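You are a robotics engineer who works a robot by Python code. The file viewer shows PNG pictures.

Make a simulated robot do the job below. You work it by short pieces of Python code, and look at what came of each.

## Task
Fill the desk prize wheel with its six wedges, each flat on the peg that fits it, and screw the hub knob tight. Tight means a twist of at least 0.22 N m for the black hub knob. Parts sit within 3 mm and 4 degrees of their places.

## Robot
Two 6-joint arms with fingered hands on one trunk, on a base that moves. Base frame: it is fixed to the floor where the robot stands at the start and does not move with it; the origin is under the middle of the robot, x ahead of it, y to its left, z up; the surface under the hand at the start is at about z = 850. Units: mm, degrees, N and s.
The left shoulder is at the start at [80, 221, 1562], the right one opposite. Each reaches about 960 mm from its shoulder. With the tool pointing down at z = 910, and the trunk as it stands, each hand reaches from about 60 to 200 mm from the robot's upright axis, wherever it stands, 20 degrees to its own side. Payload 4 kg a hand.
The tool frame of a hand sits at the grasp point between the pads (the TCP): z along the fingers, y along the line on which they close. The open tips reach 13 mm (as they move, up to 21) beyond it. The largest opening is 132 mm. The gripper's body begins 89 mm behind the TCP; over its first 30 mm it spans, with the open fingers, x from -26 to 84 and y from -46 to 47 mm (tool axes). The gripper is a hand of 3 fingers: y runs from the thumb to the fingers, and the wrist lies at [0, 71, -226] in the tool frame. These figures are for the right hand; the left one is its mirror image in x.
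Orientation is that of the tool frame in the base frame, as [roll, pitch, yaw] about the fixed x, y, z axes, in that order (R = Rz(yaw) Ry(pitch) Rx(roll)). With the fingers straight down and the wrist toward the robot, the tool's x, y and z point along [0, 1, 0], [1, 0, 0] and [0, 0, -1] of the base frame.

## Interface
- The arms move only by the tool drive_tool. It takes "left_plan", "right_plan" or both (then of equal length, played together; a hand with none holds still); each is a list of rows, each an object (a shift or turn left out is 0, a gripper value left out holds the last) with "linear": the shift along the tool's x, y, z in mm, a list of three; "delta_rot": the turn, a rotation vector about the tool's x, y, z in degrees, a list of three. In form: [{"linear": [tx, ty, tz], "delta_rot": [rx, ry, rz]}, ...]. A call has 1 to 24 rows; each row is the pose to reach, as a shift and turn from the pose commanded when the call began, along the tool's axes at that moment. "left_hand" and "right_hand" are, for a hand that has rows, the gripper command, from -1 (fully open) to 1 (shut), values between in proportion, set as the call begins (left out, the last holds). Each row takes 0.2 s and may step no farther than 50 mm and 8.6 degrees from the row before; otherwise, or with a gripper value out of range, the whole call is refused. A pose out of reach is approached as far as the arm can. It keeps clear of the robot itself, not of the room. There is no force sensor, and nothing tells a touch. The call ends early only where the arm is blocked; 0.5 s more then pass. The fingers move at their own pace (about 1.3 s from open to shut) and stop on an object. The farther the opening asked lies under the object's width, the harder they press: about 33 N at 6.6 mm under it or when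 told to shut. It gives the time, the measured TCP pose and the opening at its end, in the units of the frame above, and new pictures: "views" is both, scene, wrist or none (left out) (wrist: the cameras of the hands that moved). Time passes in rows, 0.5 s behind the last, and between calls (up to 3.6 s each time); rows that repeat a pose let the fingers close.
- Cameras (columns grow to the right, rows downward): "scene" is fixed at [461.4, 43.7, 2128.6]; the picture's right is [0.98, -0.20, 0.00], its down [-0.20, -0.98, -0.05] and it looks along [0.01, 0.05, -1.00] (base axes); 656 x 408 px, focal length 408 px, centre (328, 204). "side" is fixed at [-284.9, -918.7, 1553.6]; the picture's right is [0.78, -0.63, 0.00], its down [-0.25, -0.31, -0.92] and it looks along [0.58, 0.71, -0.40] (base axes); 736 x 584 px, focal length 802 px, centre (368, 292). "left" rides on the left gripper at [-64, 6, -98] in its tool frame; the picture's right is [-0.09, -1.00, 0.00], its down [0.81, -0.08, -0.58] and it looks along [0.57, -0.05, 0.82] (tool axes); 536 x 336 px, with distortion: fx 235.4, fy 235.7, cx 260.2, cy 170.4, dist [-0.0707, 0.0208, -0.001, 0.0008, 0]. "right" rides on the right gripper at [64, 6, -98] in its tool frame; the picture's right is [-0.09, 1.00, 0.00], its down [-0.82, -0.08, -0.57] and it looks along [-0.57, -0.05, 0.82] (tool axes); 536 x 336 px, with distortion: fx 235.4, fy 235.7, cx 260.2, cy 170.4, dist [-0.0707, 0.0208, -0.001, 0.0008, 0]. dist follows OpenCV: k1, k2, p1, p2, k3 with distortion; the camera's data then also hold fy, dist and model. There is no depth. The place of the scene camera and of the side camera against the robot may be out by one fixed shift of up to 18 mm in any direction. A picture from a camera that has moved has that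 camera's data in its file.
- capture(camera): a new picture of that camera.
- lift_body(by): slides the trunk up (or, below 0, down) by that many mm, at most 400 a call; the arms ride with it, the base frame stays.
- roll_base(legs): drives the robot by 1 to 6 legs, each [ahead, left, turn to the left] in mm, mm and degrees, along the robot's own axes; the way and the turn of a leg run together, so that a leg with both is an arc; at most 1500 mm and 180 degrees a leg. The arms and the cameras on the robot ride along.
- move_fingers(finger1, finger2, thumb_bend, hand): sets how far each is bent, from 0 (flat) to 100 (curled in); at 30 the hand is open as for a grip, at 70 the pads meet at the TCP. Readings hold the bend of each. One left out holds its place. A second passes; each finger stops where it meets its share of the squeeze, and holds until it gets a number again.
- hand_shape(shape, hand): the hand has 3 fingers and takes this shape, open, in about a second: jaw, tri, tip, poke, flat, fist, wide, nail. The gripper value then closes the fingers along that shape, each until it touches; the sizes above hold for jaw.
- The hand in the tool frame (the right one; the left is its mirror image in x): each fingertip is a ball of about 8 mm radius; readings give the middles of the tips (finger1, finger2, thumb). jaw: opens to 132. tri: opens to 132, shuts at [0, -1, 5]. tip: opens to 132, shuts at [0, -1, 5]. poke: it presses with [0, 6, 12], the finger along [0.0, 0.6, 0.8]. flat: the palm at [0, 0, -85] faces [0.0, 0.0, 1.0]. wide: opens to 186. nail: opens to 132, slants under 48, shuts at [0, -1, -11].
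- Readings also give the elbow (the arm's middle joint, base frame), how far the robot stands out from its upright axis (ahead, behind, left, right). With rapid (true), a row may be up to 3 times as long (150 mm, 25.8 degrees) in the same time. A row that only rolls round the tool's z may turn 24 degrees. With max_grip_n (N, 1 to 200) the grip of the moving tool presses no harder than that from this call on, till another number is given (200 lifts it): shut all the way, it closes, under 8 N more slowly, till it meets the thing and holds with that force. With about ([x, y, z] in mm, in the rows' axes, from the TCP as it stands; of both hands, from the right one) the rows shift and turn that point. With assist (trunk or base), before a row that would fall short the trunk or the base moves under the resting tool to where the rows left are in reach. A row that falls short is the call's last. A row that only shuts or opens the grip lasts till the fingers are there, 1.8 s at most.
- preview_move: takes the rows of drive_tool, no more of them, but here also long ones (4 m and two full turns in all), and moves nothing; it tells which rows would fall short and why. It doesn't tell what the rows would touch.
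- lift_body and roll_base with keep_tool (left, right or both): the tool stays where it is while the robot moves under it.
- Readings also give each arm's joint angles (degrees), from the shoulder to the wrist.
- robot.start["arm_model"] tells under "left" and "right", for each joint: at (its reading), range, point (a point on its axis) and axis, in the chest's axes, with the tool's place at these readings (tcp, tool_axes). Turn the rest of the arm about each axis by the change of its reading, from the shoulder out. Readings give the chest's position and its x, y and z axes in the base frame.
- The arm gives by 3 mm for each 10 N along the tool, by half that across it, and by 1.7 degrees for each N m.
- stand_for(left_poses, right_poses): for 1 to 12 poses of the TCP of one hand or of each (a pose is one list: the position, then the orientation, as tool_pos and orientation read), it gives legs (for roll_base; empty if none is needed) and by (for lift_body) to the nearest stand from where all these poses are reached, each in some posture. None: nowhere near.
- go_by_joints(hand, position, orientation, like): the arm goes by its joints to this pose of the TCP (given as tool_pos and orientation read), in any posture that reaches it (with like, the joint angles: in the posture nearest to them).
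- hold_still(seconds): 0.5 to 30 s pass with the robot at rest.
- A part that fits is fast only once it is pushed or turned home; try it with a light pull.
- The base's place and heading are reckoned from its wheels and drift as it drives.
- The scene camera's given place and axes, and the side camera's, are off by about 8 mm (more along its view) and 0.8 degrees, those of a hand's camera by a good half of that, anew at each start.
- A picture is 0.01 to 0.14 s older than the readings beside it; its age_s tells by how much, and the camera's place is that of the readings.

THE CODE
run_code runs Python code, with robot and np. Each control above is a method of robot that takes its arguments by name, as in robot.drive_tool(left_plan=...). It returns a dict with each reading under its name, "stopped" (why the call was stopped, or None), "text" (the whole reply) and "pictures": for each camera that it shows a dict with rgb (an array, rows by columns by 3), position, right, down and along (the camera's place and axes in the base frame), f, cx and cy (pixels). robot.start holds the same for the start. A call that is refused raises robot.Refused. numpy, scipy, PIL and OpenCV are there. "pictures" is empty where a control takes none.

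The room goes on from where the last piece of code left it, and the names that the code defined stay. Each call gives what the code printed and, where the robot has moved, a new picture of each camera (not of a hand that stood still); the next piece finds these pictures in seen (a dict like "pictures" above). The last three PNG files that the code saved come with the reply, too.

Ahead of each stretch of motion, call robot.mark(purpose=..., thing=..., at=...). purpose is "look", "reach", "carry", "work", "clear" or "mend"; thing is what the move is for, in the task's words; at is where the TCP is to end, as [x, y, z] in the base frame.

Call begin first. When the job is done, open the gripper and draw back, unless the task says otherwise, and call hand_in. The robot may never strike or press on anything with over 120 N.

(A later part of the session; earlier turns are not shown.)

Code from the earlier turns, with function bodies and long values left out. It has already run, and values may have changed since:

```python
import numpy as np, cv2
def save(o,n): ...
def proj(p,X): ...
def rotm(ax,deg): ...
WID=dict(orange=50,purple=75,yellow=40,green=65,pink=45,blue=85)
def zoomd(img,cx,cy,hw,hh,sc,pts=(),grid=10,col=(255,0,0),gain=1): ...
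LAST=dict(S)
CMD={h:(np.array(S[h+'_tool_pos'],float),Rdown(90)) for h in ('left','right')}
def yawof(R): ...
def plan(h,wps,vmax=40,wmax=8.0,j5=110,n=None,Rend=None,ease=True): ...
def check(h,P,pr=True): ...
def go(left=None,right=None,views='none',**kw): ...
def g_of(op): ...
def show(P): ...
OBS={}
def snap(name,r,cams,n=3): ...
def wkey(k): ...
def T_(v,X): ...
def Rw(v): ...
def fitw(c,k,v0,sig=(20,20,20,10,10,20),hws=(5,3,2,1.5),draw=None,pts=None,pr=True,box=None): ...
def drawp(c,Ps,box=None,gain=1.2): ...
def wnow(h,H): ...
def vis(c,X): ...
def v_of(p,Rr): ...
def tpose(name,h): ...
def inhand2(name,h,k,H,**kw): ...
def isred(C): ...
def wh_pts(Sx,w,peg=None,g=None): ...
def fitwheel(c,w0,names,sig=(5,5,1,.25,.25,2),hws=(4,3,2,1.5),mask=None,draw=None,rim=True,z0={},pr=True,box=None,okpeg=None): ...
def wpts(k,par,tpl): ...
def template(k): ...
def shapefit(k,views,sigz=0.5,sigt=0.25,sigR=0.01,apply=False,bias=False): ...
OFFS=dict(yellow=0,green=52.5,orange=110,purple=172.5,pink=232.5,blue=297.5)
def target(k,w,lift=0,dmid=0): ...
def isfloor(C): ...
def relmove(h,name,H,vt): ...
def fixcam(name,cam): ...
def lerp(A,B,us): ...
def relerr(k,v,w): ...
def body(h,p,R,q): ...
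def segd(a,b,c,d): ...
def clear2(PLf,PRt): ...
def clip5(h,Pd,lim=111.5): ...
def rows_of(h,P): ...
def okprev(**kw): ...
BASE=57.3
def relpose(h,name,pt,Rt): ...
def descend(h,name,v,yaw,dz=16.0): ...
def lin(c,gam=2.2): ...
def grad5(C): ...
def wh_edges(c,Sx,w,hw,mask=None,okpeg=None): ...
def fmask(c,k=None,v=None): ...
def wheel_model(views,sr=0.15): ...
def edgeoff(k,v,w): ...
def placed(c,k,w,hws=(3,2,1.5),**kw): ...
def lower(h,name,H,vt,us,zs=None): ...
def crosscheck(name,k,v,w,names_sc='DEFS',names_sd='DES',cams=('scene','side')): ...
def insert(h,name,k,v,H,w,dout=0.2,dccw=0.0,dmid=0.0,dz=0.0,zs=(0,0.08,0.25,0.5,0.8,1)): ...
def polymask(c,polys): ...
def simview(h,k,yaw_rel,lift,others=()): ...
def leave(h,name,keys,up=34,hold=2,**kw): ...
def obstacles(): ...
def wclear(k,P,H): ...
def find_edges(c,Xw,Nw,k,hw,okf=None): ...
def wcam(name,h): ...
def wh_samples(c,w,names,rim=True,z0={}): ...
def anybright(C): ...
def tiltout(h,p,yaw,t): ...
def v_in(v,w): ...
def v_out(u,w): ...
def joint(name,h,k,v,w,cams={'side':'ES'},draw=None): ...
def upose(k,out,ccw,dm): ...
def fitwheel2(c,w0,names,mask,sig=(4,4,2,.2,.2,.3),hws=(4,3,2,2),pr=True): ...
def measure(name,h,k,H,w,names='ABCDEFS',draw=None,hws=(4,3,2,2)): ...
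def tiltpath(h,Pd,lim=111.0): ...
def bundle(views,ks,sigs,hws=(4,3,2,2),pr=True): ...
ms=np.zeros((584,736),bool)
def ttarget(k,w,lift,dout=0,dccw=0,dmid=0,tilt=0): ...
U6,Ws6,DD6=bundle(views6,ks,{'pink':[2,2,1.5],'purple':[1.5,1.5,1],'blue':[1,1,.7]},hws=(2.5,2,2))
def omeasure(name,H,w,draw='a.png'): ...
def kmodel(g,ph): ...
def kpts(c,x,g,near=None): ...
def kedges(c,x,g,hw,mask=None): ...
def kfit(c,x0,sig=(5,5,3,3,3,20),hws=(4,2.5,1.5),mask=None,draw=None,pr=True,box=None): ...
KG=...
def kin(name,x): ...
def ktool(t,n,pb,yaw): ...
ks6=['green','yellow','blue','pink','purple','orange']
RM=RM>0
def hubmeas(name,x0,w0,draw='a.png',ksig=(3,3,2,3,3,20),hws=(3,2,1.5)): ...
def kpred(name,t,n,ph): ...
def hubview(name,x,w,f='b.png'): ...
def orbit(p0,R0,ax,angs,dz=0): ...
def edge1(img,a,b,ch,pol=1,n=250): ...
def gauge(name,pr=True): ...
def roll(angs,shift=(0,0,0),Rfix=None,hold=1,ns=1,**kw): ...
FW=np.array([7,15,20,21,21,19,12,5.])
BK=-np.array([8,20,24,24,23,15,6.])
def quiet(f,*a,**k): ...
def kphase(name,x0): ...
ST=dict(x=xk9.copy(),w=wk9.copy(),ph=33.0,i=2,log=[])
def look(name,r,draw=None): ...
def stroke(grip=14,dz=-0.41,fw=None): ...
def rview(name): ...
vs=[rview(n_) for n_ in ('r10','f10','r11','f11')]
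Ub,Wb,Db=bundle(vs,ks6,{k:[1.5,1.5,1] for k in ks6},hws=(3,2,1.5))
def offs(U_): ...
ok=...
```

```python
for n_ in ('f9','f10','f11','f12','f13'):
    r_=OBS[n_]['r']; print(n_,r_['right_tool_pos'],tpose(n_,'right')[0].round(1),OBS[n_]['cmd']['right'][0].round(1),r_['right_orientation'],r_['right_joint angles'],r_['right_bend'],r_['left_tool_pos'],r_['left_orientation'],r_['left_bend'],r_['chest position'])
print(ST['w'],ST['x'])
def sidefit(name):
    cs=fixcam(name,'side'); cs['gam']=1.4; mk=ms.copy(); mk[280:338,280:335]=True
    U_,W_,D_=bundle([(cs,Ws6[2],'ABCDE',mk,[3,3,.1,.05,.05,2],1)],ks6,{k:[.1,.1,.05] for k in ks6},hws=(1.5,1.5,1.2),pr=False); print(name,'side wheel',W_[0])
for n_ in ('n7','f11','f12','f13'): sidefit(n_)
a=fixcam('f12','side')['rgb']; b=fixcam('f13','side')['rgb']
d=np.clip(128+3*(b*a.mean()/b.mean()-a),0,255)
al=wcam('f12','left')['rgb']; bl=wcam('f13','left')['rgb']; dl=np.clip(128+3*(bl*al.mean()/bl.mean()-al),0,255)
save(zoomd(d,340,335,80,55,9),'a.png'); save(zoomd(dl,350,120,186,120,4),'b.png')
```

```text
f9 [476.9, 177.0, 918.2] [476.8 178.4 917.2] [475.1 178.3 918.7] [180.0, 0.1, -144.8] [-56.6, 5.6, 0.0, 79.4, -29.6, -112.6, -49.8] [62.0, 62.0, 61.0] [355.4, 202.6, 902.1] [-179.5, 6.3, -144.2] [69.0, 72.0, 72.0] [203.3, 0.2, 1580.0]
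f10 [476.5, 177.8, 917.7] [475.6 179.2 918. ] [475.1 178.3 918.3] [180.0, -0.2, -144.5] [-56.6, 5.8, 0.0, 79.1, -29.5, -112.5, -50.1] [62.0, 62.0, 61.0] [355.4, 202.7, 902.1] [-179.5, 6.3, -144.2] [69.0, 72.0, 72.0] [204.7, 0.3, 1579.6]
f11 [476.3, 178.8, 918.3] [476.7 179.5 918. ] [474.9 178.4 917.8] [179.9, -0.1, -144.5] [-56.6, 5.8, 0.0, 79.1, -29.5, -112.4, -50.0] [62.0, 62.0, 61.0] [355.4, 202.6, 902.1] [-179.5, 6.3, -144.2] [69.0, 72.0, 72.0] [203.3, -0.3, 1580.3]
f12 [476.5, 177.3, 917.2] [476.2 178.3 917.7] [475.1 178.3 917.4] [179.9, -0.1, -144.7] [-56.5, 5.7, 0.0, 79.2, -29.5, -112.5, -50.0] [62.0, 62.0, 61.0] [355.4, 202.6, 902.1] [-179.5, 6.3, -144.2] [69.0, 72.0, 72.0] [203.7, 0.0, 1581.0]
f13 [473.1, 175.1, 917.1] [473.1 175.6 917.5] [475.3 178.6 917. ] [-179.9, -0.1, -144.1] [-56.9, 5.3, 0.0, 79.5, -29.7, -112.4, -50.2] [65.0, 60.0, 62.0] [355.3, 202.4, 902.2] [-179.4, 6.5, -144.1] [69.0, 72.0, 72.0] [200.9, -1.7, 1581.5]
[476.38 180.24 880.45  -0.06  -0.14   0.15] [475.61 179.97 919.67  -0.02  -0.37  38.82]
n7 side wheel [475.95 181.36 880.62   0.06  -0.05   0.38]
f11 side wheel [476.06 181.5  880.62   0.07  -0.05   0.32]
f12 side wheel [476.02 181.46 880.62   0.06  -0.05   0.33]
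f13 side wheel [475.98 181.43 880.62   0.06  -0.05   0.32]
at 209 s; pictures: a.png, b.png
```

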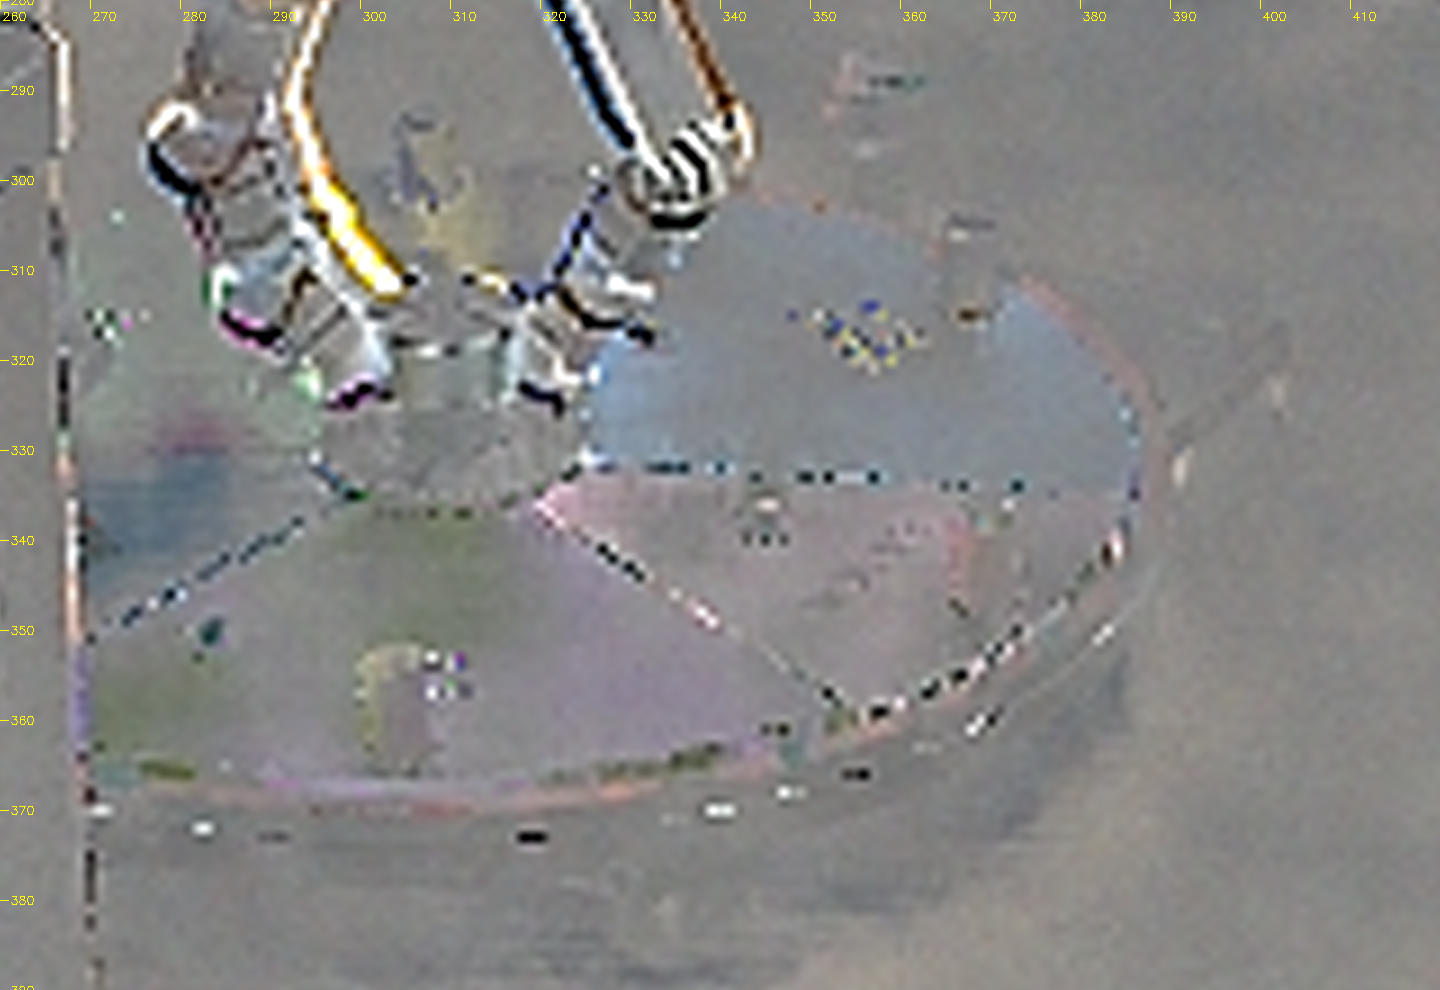

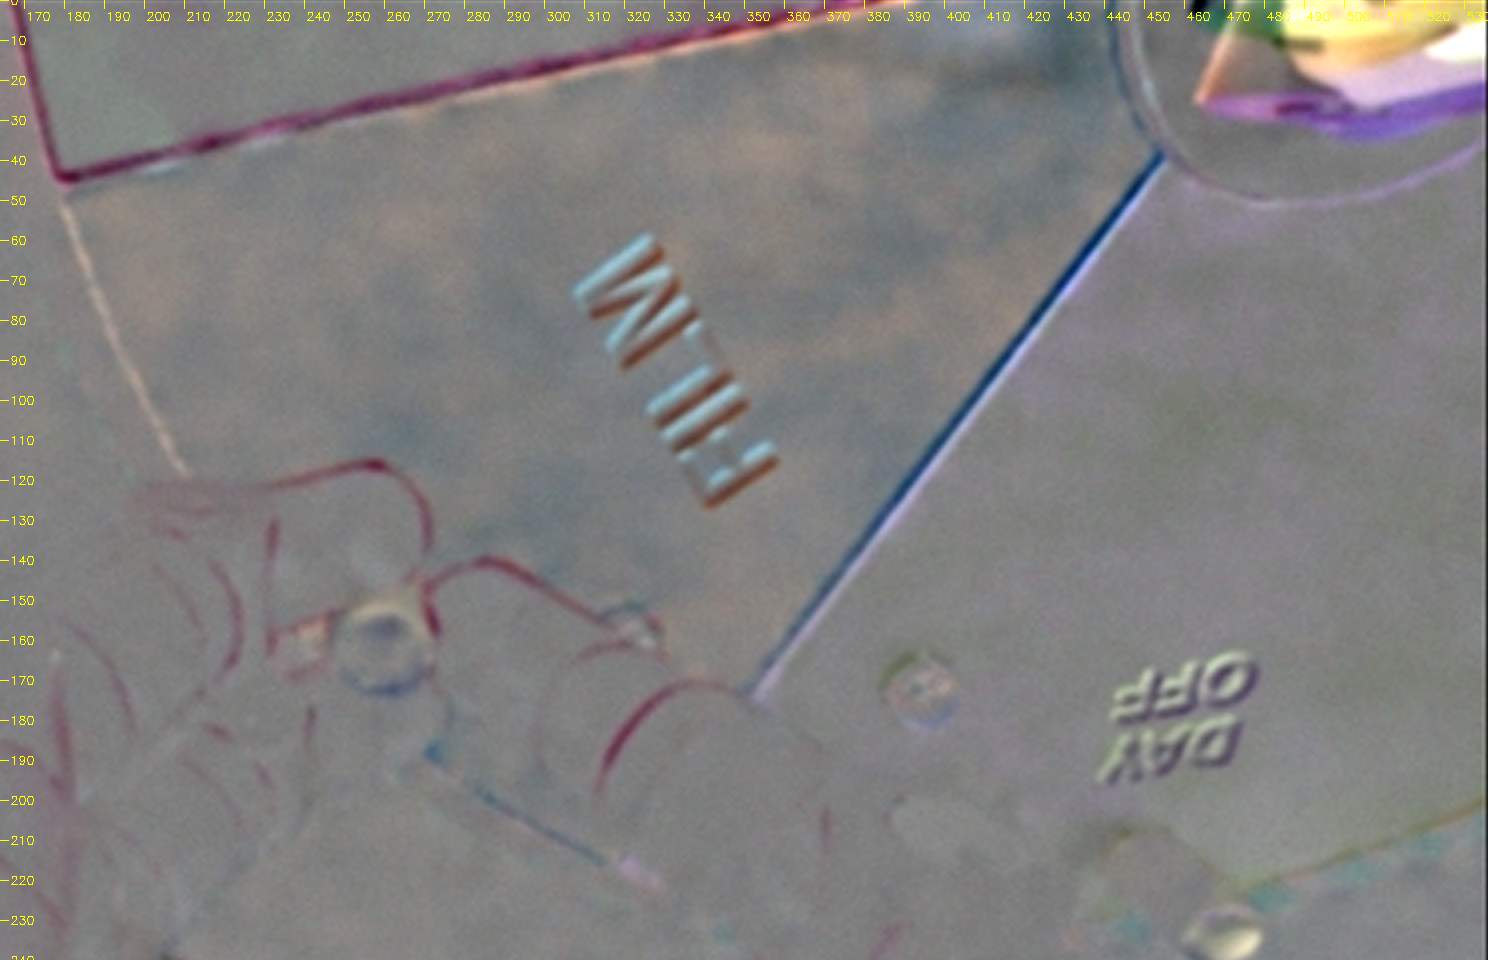

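```python
ST['x'][:2]=[475.6,180.0]
r=roll(-np.array([7,15,13,5.]),shift=(-0.1,-0.1,-0.3),right_hand=g_of(45))
look('r14',r,draw='a.png'); print(r['right_fingertips'],r['chest position'],r['right_tool_pos'],CMD['right'][0],yawof(CMD['right'][1]))
```

```text
right t 211.0 pos [477.3 179.  917.9] ori [179.9, -0.2, -104.7] d [ 1.48 -0.49  1.18] dr [-0.17  0.15 -0.2 ] open 45.2 q [-59.5, -0.8, 0.0, 86.7, -39.4, -91.8, -81.4] stopped None
r14 knob in tool [ 0.22  1.58 -2.5 ] phase 38.8 height 8.59 gauge 442.94 445.25 wheel turn 0.26 | L [355.4, 202.6, 902.1] 0.5 | R op 45.2 [179.9, -0.2, -104.7]
[[12.0, 29.7, 4.4], [-12.0, 30.5, 4.7], [-0.1, -32.0, 4.3]] [203.0, 0.1, 1580.8] [477.3, 179.0, 917.9] [475.82 179.49 916.72] -104.49999999999999
at 211 s; pictures: scene, right, side, a.png
```

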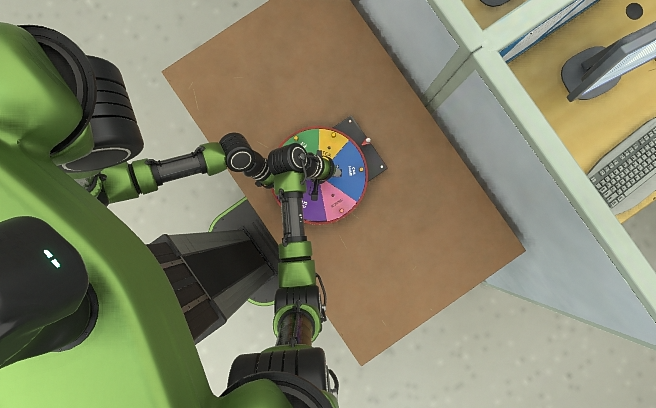

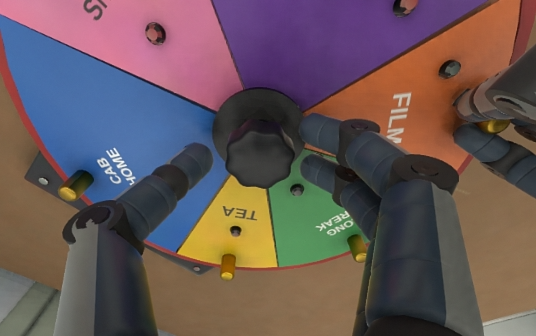

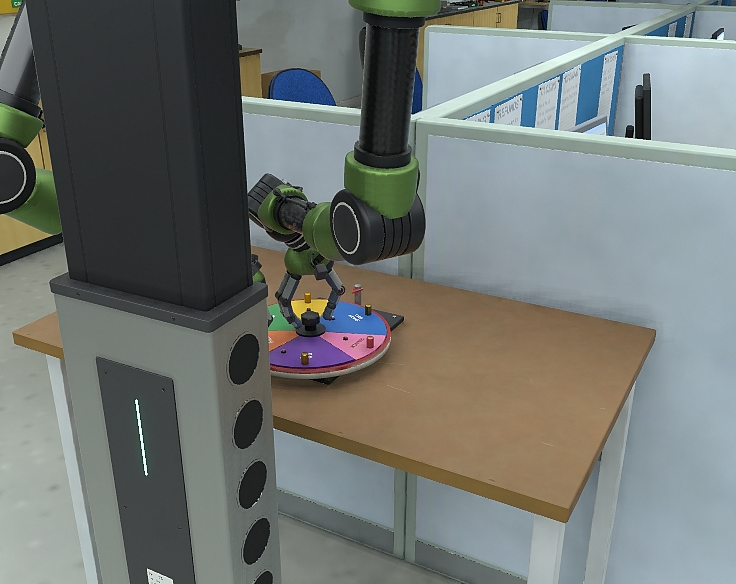

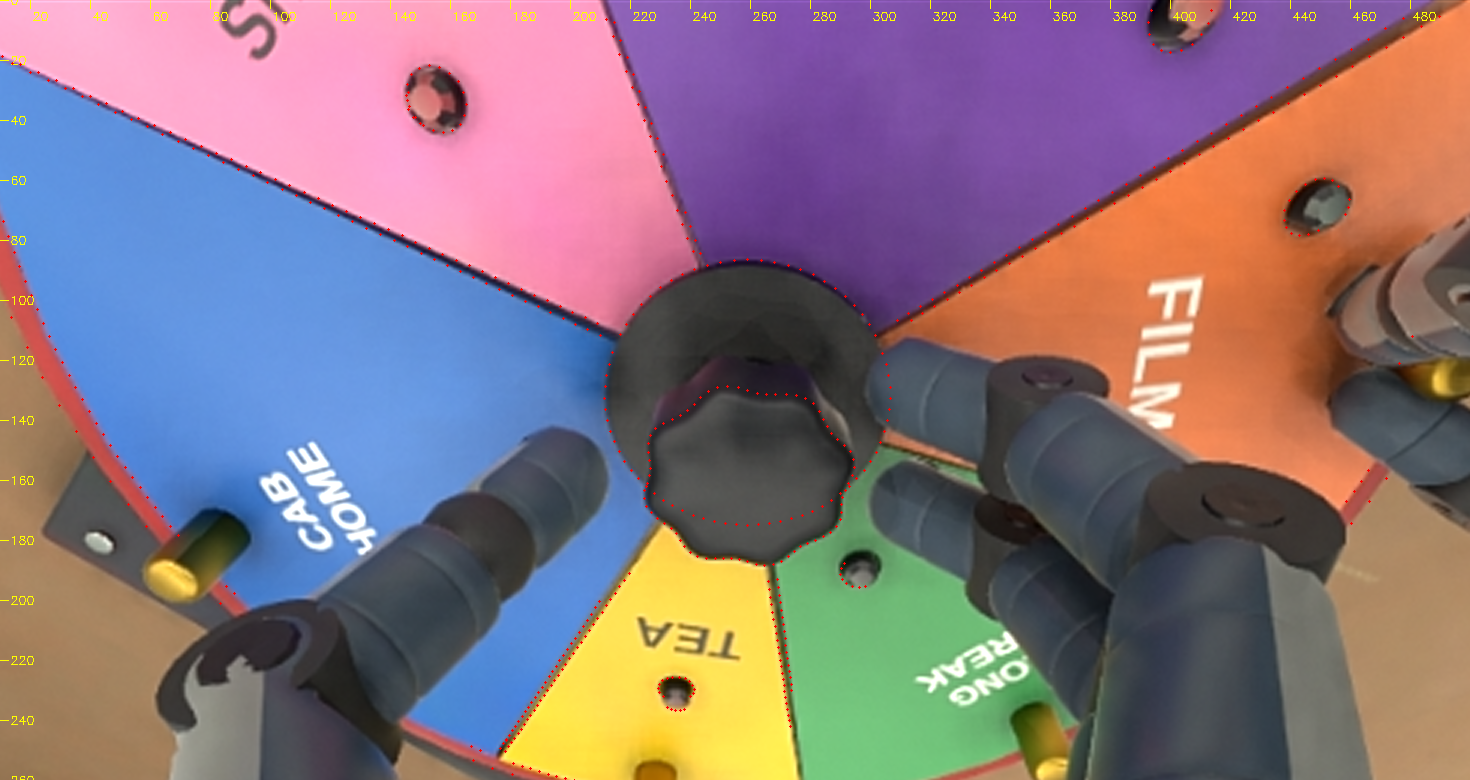

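```python
r=roll(np.array([2.5,3.5,3.5,2.5]),hold=2,right_hand=1,max_grip_n=28)
look('f14',r,draw='a.png'); print(r['right_fingertips'],r['right_bend'],r['chest position'],r['right_tool_pos'],CMD['right'][0],yawof(CMD['right'][1]),yawof(tpose('f14','right')[1]),r['left_fingertips']); sidefit('f14')
```

```text
right t 213.7 pos [479.  177.5 916.2] ori [179.7, -0.1, -115.5] d [ 3.3  -1.66 -0.52] dr [0.04 0.31 1.  ] open 29.2 q [-58.9, 1.0, 0.0, 84.5, -37.9, -97.9, -73.3] stopped None
f14 knob in tool [-0.07  2.37 -3.49] phase 34.6 height 8.72 gauge 443.42 448.34 wheel turn 0.05 | L [355.5, 202.5, 902.1] 0.5 | R op 29.2 [179.7, -0.1, -115.5]
[[12.1, 21.9, 3.6], [-11.7, 21.8, 4.4], [0.3, -20.2, 3.2]] [62.0, 62.0, 62.0] [203.2, -0.0, 1580.8] [479.0, 177.5, 916.2] [475.7  179.16 916.72] -116.49999999999999 -115.39555200200407 [[-12.5, 9.9, 4.4], [12.1, 3.7, 3.1], [-0.8, -6.6, 2.7]]
f14 side wheel [475.94 181.41 880.62   0.06  -0.05   0.32]
at 214 s; pictures: scene, right, side, a.png
```

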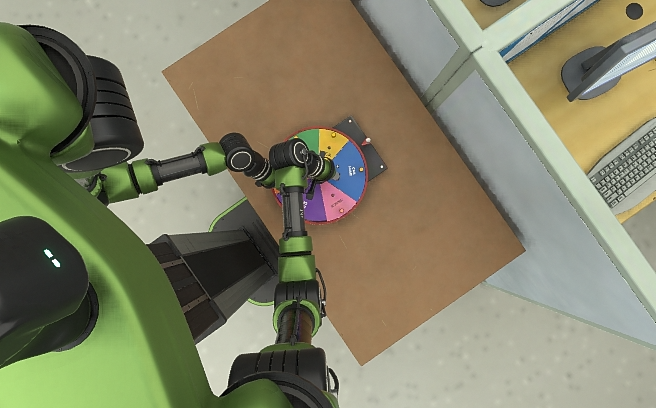

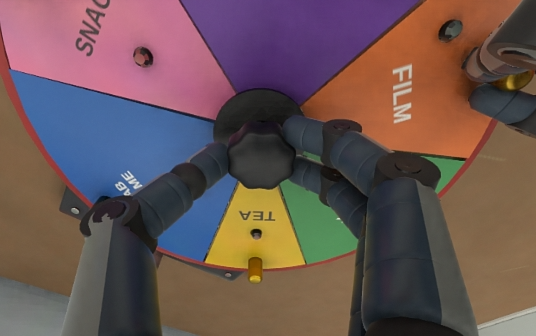

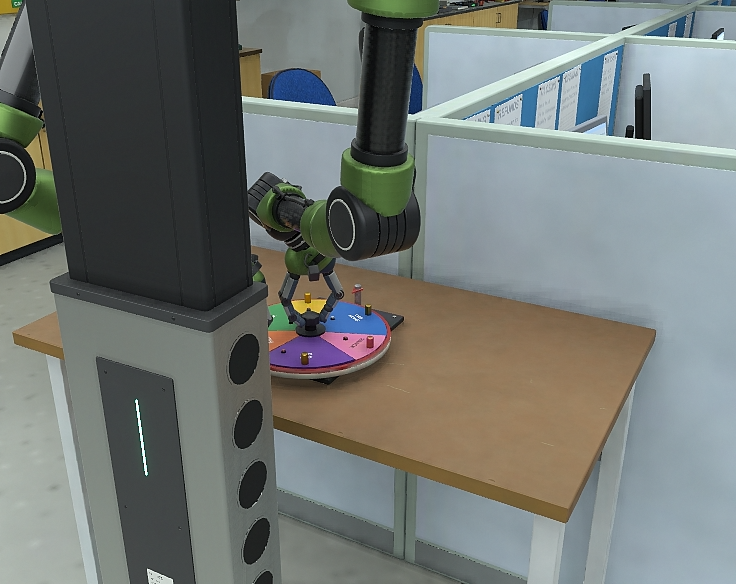

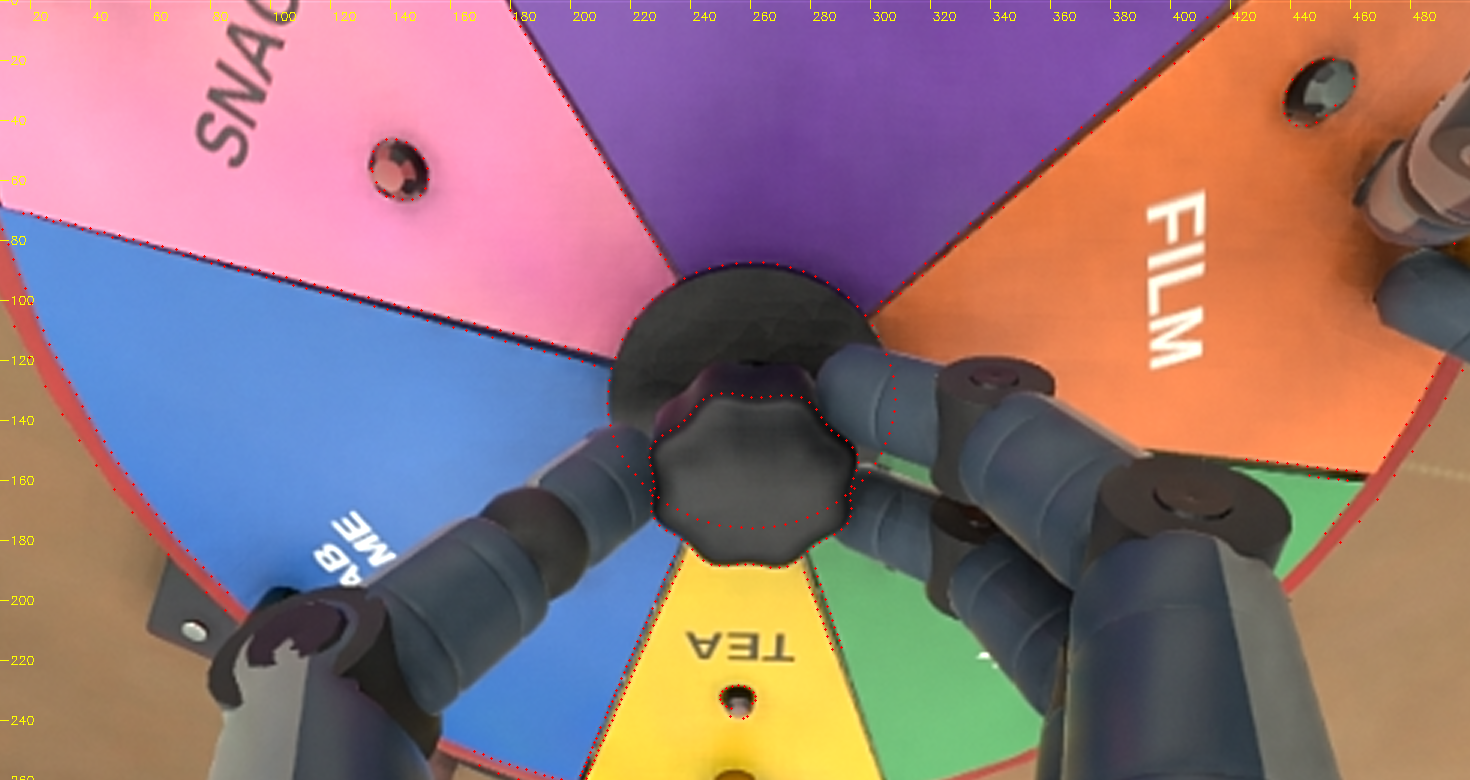

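```python
pL,RL=CMD['left']; pR,RR=CMD['right']
PL_=[(pL,RL)]+[(pL+[0,0,z],RL) for z in (2,10,28,50)]+[(pL+[-2,10,70],RL)]
PR_=[(pR,RR)]+[(pR+[0,0,z],RR) for z in (2,12,32,56)]+[(pR+[2,-4,74],RR)]
check('left',PL_); check('right',PR_)
if okprev(left=PL_,right=PR_):
    robot.mark(purpose='clear',thing='hub knob',at=PR_[-1][0].round(1).tolist())
    r=go(left=PL_,right=PR_,left_hand=g_of(20),right_hand=g_of(50))
    snap('z1',r,['right','left','side','scene'])
    save(zoomd(wcam('z1','right'),268,168,268,168,3,gain=1.3,grid=40),'a.png')
```

```text
left 6 rows; qmin [-15. -43. 112.  39. -65.  96.] qmax [-10. -39. 125.  42. -54. 101.] err 0.0 tilt 6.6 end [-10. -43. 125.  39. -65.  99.] dq [5. 1. 4. 1. 6. 3.]
right 6 rows; qmin [ -59.    0.   84.  -40. -109.  -81.] qmax [-59.   2.  98. -38. -99. -73.] err 0.0 tilt 0.0 end [ -59.    0.   98.  -40. -109.  -81.] dq [0. 1. 4. 1. 3. 3.]
left t 216.6 pos [353.7 212.8 969.7] ori [-179.4, 6.5, -144.2] d [-0.08 -0.01 -0.42] dr [-0.06  0.03 -0.17] open 20.0 q [-11.1, -43.2, 0.0, 124.7, 38.8, -63.5, 98.8] stopped None
right t 216.6 pos [477.3 172.4 992.7] ori [179.8, -0.1, -116.5] d [-0.4  -2.76  1.98] dr [-0.    0.22 -0.  ] open 50.8 q [-58.8, -0.4, 0.0, 98.7, -39.7, -108.5, -80.8] stopped None
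at 217 s; pictures: scene, right, left, side, a.png
```

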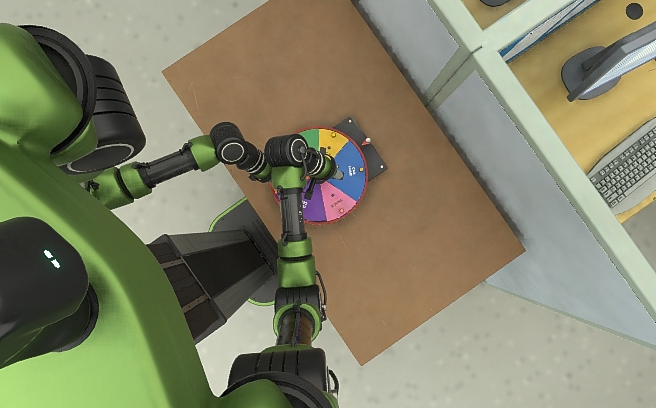

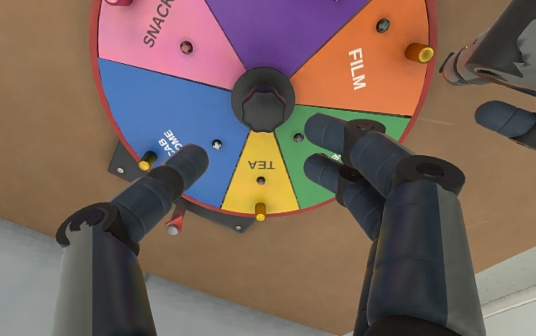

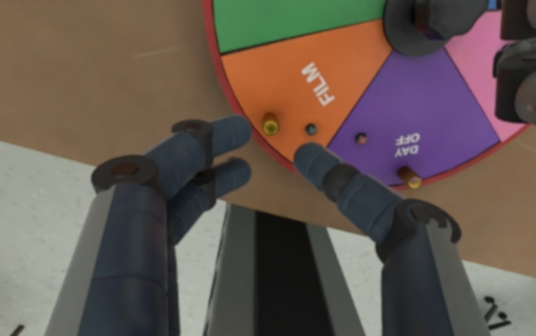

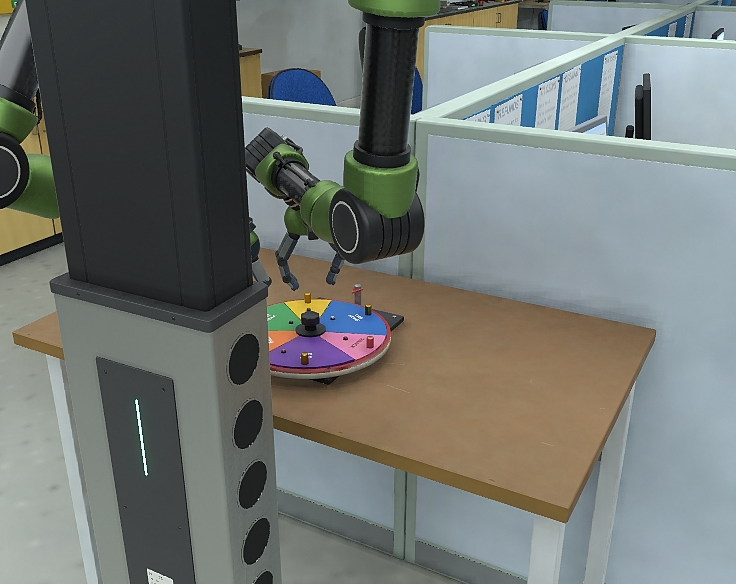

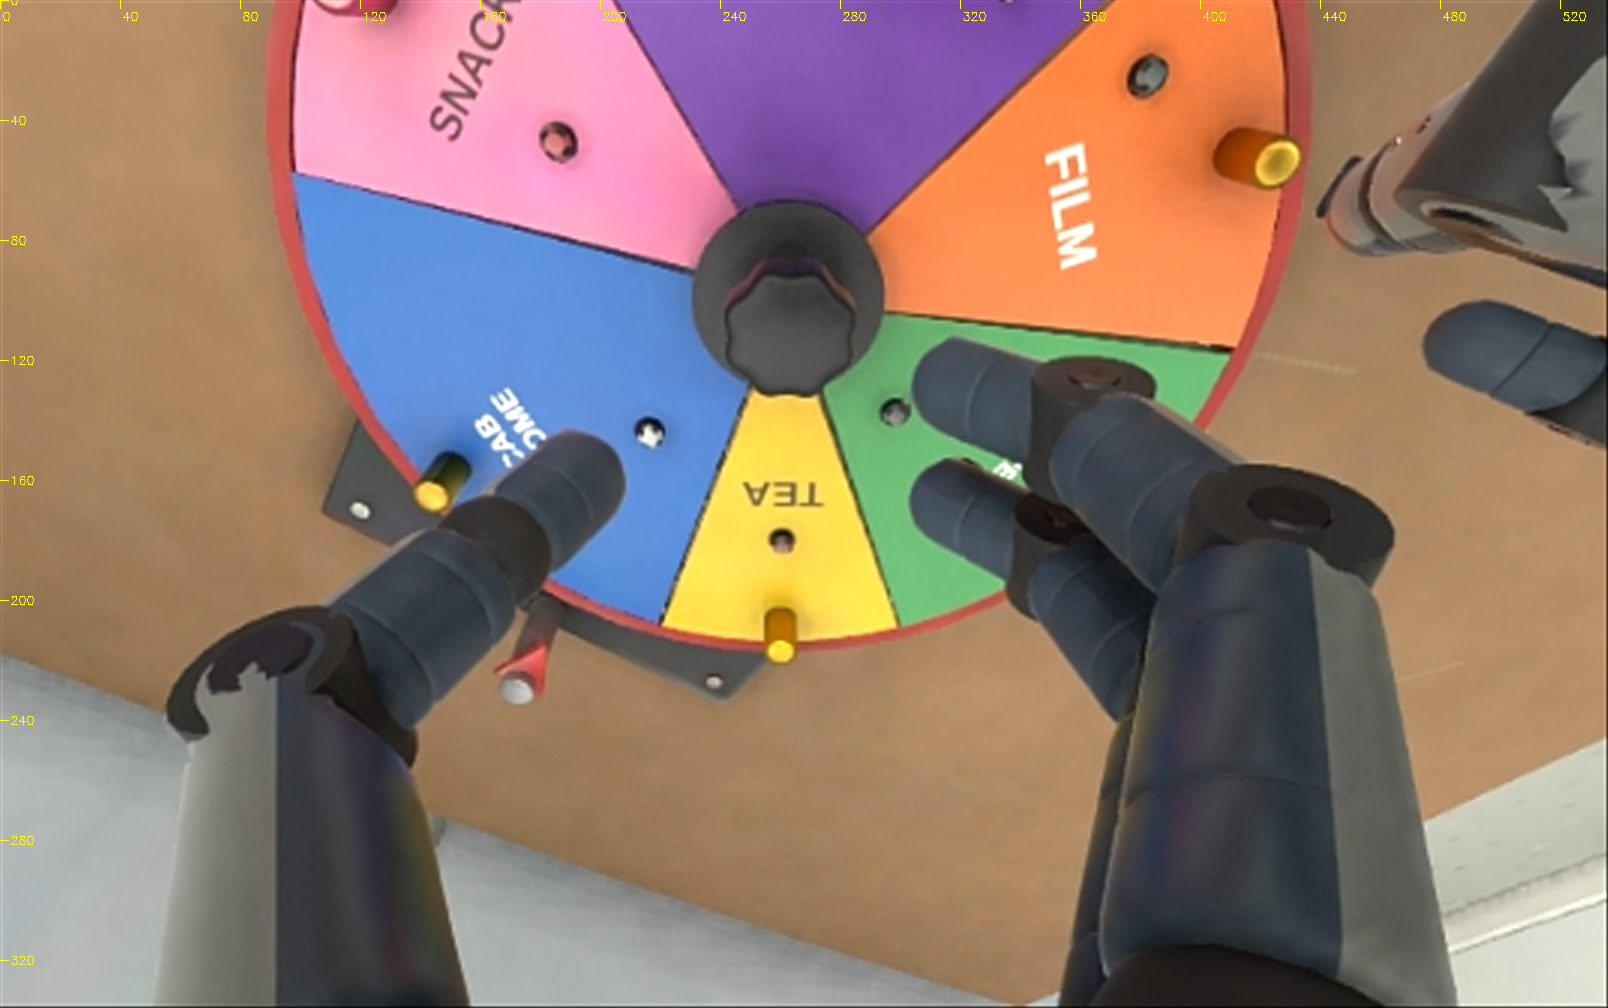

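```python
cR_=wcam('z1','right'); cR_.pop('mask',None); cL_=wcam('z1','left'); cL_.pop('mask',None)
xz=kphase('z1',np.r_[475.4,180,919.6,0,0,0]); xz=kfit(cR_,xz,sig=(3,3,3,.3,.3,10),mask=fmask(cR_),hws=(2,1.5))
def kmask(c,x):
    km=np.zeros(c['rgb'].shape[:2],np.uint8); cv2.fillConvexPoly(km,cv2.convexHull(proj(c,kpts(c,x,KG)[0]).astype(np.int32)),1); return cv2.dilate(km,np.ones((7,7)))>0
def pm(polys):
    m=np.zeros((336,536),np.uint8)
    for p in polys: cv2.fillPoly(m,[np.array(p)],1)
    return m>0
mR=kmask(cR_,xz)|pm([[(50,336),(55,225),(140,170),(185,138),(212,150),(210,180),(140,245),(160,336)],[(300,120),(315,108),(390,118),(470,165),(490,336),(345,336),(335,205),(300,170)],[(437,0),(536,0),(536,150),(470,135),(437,80)]])
mL=kmask(cL_,xz)|pm([[(60,336),(90,160),(170,118),(250,110),(255,185),(190,240),(185,336)],[(290,150),(315,138),(460,215),(500,336),(375,336),(370,240),(295,175)],[(490,0),(536,0),(536,128),(490,125)],[(405,0),(495,0),(490,40),(410,45)]])
csz=fixcam('z1','side'); csz['gam']=1.4; mS=ms.copy(); mS[308:338,293:327]=True
vz=[(cR_,np.r_[xz[:2],880.3,0,0,0.1],'ABCDEF',mR,[.6,.6,2,.3,.3,.5],1),(cL_,np.r_[476,179,880.3,0,0,0.1],'ABCDEF',mL,[3,3,2,.3,.3,.5],1),(csz,Ws6[2],'ABCDE',mS,[1,1,.2,.1,.1,.3],1)]
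Uz,Wz,Dz=bundle(vz,ks6,{k:[1.5,1.5,1] for k in ks6},hws=(3,2,1.5)); offs(Uz)
print('knob rel',xz[:3]-Wz[0][:3],'phase',(xz[5]-Wz[0][5])%45)
for k in ks6:
    c_,w_,mk_=(dict(cL_),Wz[1],mL) if k=='purple' else (dict(cR_),Wz[0],mR); c_['mask']=mk_
    v_,_=fitw(c_,k,v_out(Uz[k],w_),sig=(.6,.6,3,3,3,.5),hws=(2,1.5),pr=False); u_=v_in(v_,w_); print(k,'top height at pin %.1f tilt'%u_[2],u_[3:5])
save(drawp(cR_,[proj(cR_,T_(v_out(Uz[k],Wz[0]),d[0])) for k,d in zip(ks6,Dz[0][3]) if len(d[0])],box=(80,0,450,230),gain=1.3),'a.png')
save(drawp(cL_,[proj(cL_,T_(v_out(Uz[k],Wz[1]),d[0])) for k,d in zip(ks6,Dz[1][3]) if len(d[0])],box=(190,0,536,210),gain=1.3),'b.png')
```

```text
knob [475.32 178.87 920.24   0.18  -0.44  34.51] +- [0.16 0.23 0.56 0.31 0.24 1.47] n 51 52 mad 0.16
w [475.59 179.41 880.44   0.04  -0.09   0.2 ] 70 [103, 129, 147, 93, 50, 117]
w [476.37 179.9  879.78  -0.09  -0.06   0.21] 40 [48, 0, 0, 42, 106, 123]
w [475.83 181.16 880.54   0.04  -0.08   0.22] 57 [62, 57, 139, 134, 138, 42]
green  hole-peg [0.25 1.01] (out 0.86, ccw -0.58) underside: hole 0.0 [0. 0. 0.] dmid -0.32 tilt [0. 0.] origin [0.01 0.96] corner r [140.59 140.94]
   gap to sector line: cw side inner/outer 0.85 0.18 | ccw side 1.62 2.29
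yellow  hole-peg [ 0.86 -0.01] (out 0.45, ccw -0.73) underside: hole 0.0 [0. 0. 0.] dmid 0.15 tilt [0. 0.] origin [ 1.04 -0.14] corner r [140.1  140.74]
   gap to sector line: cw side inner/outer 0.06 0.37 | ccw side 1.75 1.43
blue  hole-peg [ 1.  -0.6] (out 1.05, ccw -0.51) underside: hole 0.0 [0. 0. 0.] dmid 0.06 tilt [0. 0.] origin [ 1.07 -0.69] corner r [140.44 141.23]
   gap to sector line: cw side inner/outer 1.09 1.22 | ccw side 1.93 1.80
pink  hole-peg [ 0.61 -0.32] (out 0.51, ccw 0.47) underside: hole 0.0 [0. 0. 0.] dmid 1.15 tilt [0. 0.] origin [-0.67 -0.79] corner r [140.12 140.81]
   gap to sector line: cw side inner/outer 0.51 2.93 | ccw side 1.39 -1.04
purple  hole-peg [1.56 1.28] (out -1.99, ccw 0.37) underside: hole 0.0 [0. 0. 0.] dmid 1.33 tilt [0. 0.] origin [0.62 2.68] corner r [137.31 138.78]
   gap to sector line: cw side inner/outer -1.29 1.51 | ccw side -0.19 -2.99
orange  hole-peg [0.07 0.91] (out 0.14, ccw -0.91) underside: hole 0.0 [0. 0. 0.] dmid 0.59 tilt [0. 0.] origin [-0.14  2.02] corner r [139.72 141.33]
   gap to sector line: cw side inner/outer -0.56 0.68 | ccw side 2.55 1.31
green offset at apex 0.96, centroid 1.22, hole 1.05, pin 1.37; turn -0.32
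yellow offset at apex 1.05, centroid 0.84, hole 0.85, pin 0.76; turn 0.15
blue offset at apex 1.27, centroid 1.23, hole 1.23, pin 1.22; turn 0.06
pink offset at apex 1.04, centroid 1.08, hole 0.73, pin 1.75; turn 1.15
purple offset at apex 2.75, centroid 2.59, hole 1.70, pin 3.01; turn 1.33
orange offset at apex 2.02, centroid 1.15, hole 0.91, pin 0.85; turn 0.59
knob rel [-0.27 -0.54 39.8 ] phase 34.313017520980715
green top height at pin 7.3 tilt [0.6  0.41]
yellow top height at pin 8.0 tilt [ 0.25 -0.27]
blue top height at pin 7.0 tilt [-0.06 -0.19]
pink top height at pin 8.1 tilt [-0.53  0.35]
purple top height at pin 8.4 tilt [ 0.94 -0.4 ]
orange top height at pin 7.5 tilt [ 0.24 -0.36]
at 217 s; pictures: a.png, b.png
```

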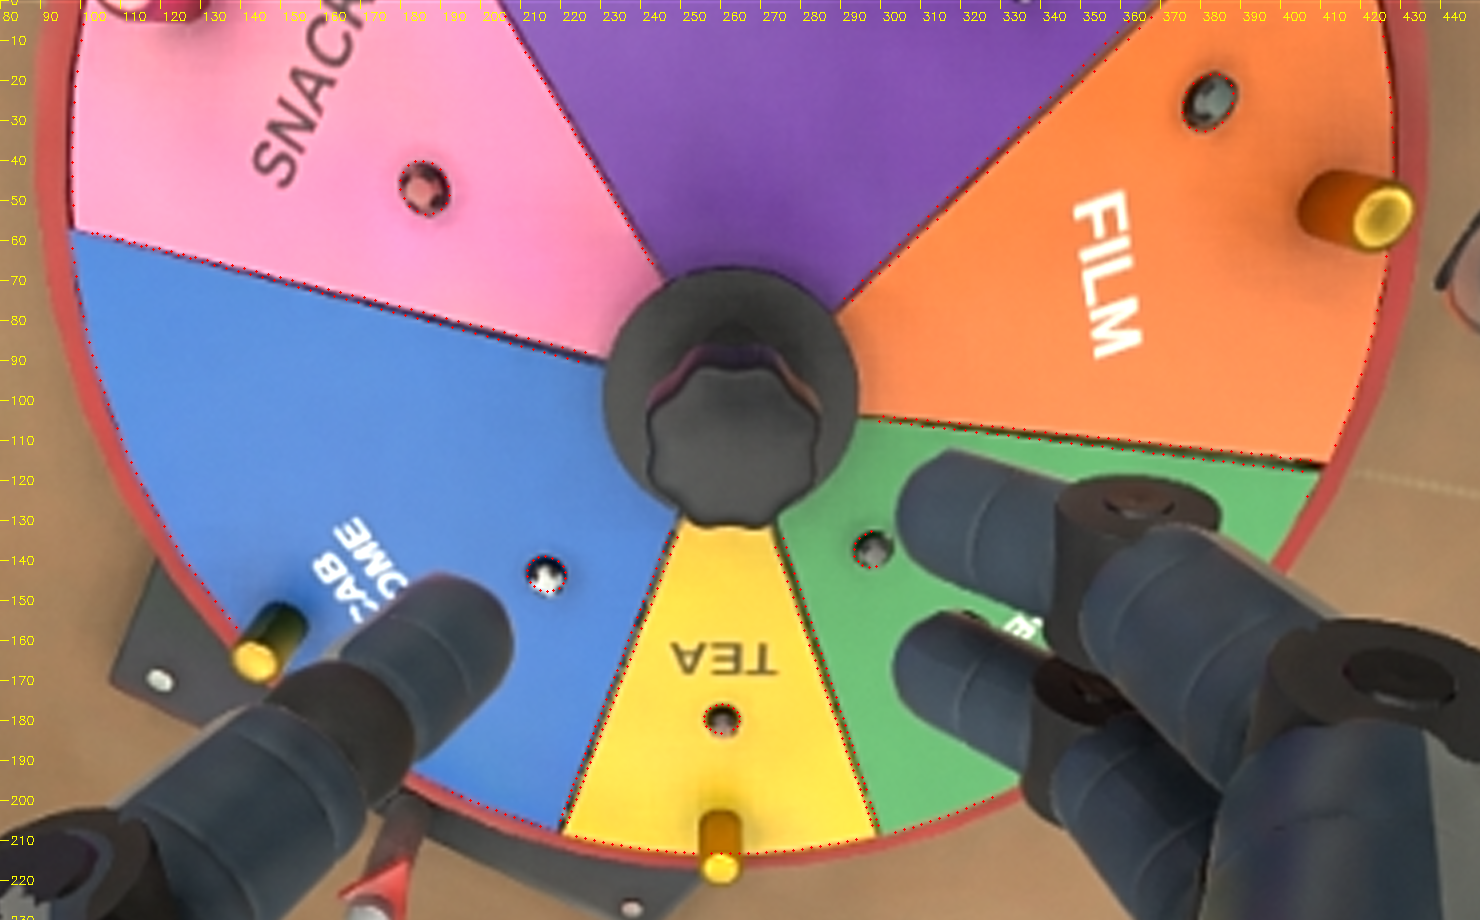

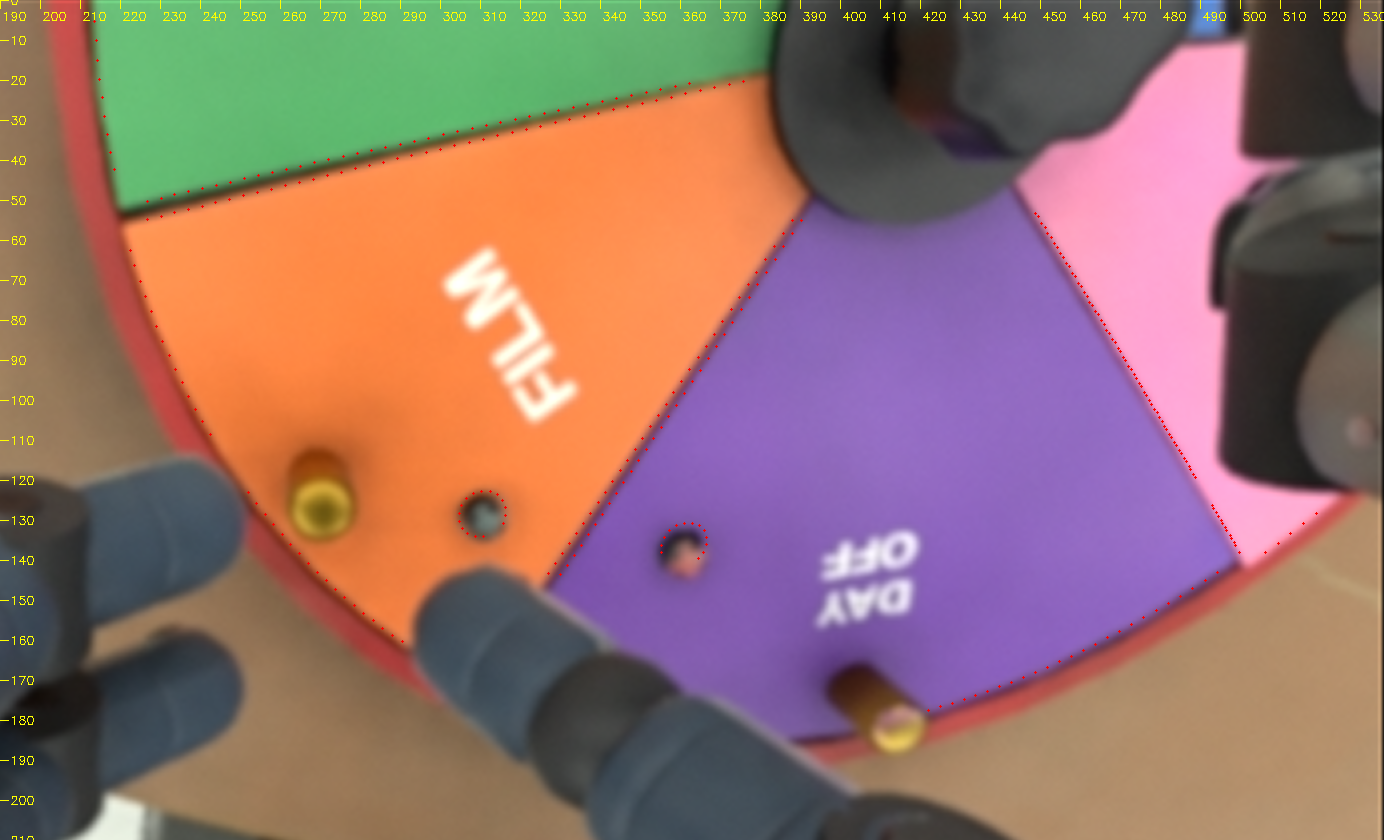

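```python
PL_=plan('left',[(352,290,990,-145),(360,400,1000,-140)],vmax=40)
PR_=plan('right',[(470,105,1000,-122),(452,15,1005,-130)],vmax=40,n=len(PL_))
check('left',PL_); check('right',PR_); clear2(PL_,PR_); show(PL_); show(PR_)
if okprev(left=PL_,right=PR_):
    robot.mark(purpose='clear',thing='desk prize wheel',at=PR_[-1][0].round(1).tolist())
    r=go(left=PL_,right=PR_,left_hand=-1,right_hand=-1)
    snap('z2',r,['right','left','side','scene'],n=6)
    save(zoomd(wcam('z2','right'),268,168,268,168,3,gain=1.3,grid=40),'a.png')
```

```text
left 6 rows; qmin [   1.  -41.  118.   40. -110.   79.] qmax [ 36. -19. 126.  41. -74.  91.] err 0.0 tilt 5.8 end [  36.  -19.  118.   40. -110.   80.] dq [15.  6.  3.  1. 14.  8.]
right 6 rows; qmin [ -60.  -25.  103.  -40. -117.  -80.] qmax [ -58.   -4.  123.  -38. -109.  -64.] err 0.0 tilt 8.9 end [ -58.  -22.  121.  -38. -117.  -71.] dq [2. 7. 8. 1. 5. 6.]
arm gap [14, 68, 133, 152, 145, 142] max u (partition at 660) 298
352,233,976 y-144 t5 | 352,272,987 y-145 t4 | 352,312,993 y-144 t2 | 354,352,997 y-143 t1 | 358,386,999 y-141 t0 | 360,400,1000 y-140 t0
475,153,994 y-118 t1 | 471,112,999 y-121 t4 | 464,72,1002 y-124 t6 | 456,32,1004 y-128 t8 | 453,19,1004 y-129 t2 | 452,15,1005 y-130 t0
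left hand would fall short: row 2, 3, 4, 5, 6 (row 2: the arm would meet the robot's body; short by 5.0 mm and 0.0 degrees; another posture of the arm reaches the last pose; with assist the robot looks for a place from which the rows are in reach)
left fingertips at the last pose, as now bent (base frame): [[356.0, 421.0, 995.0], [339.0, 405.0, 996.0], [372.0, 384.0, 997.0]]
right fingertips at the last pose, as now bent (base frame): [[420.0, 27.0, 1001.0], [436.0, 45.0, 1000.0], [479.0, -7.0, 1001.0]]
at 217 s; pictures: scene, side
```

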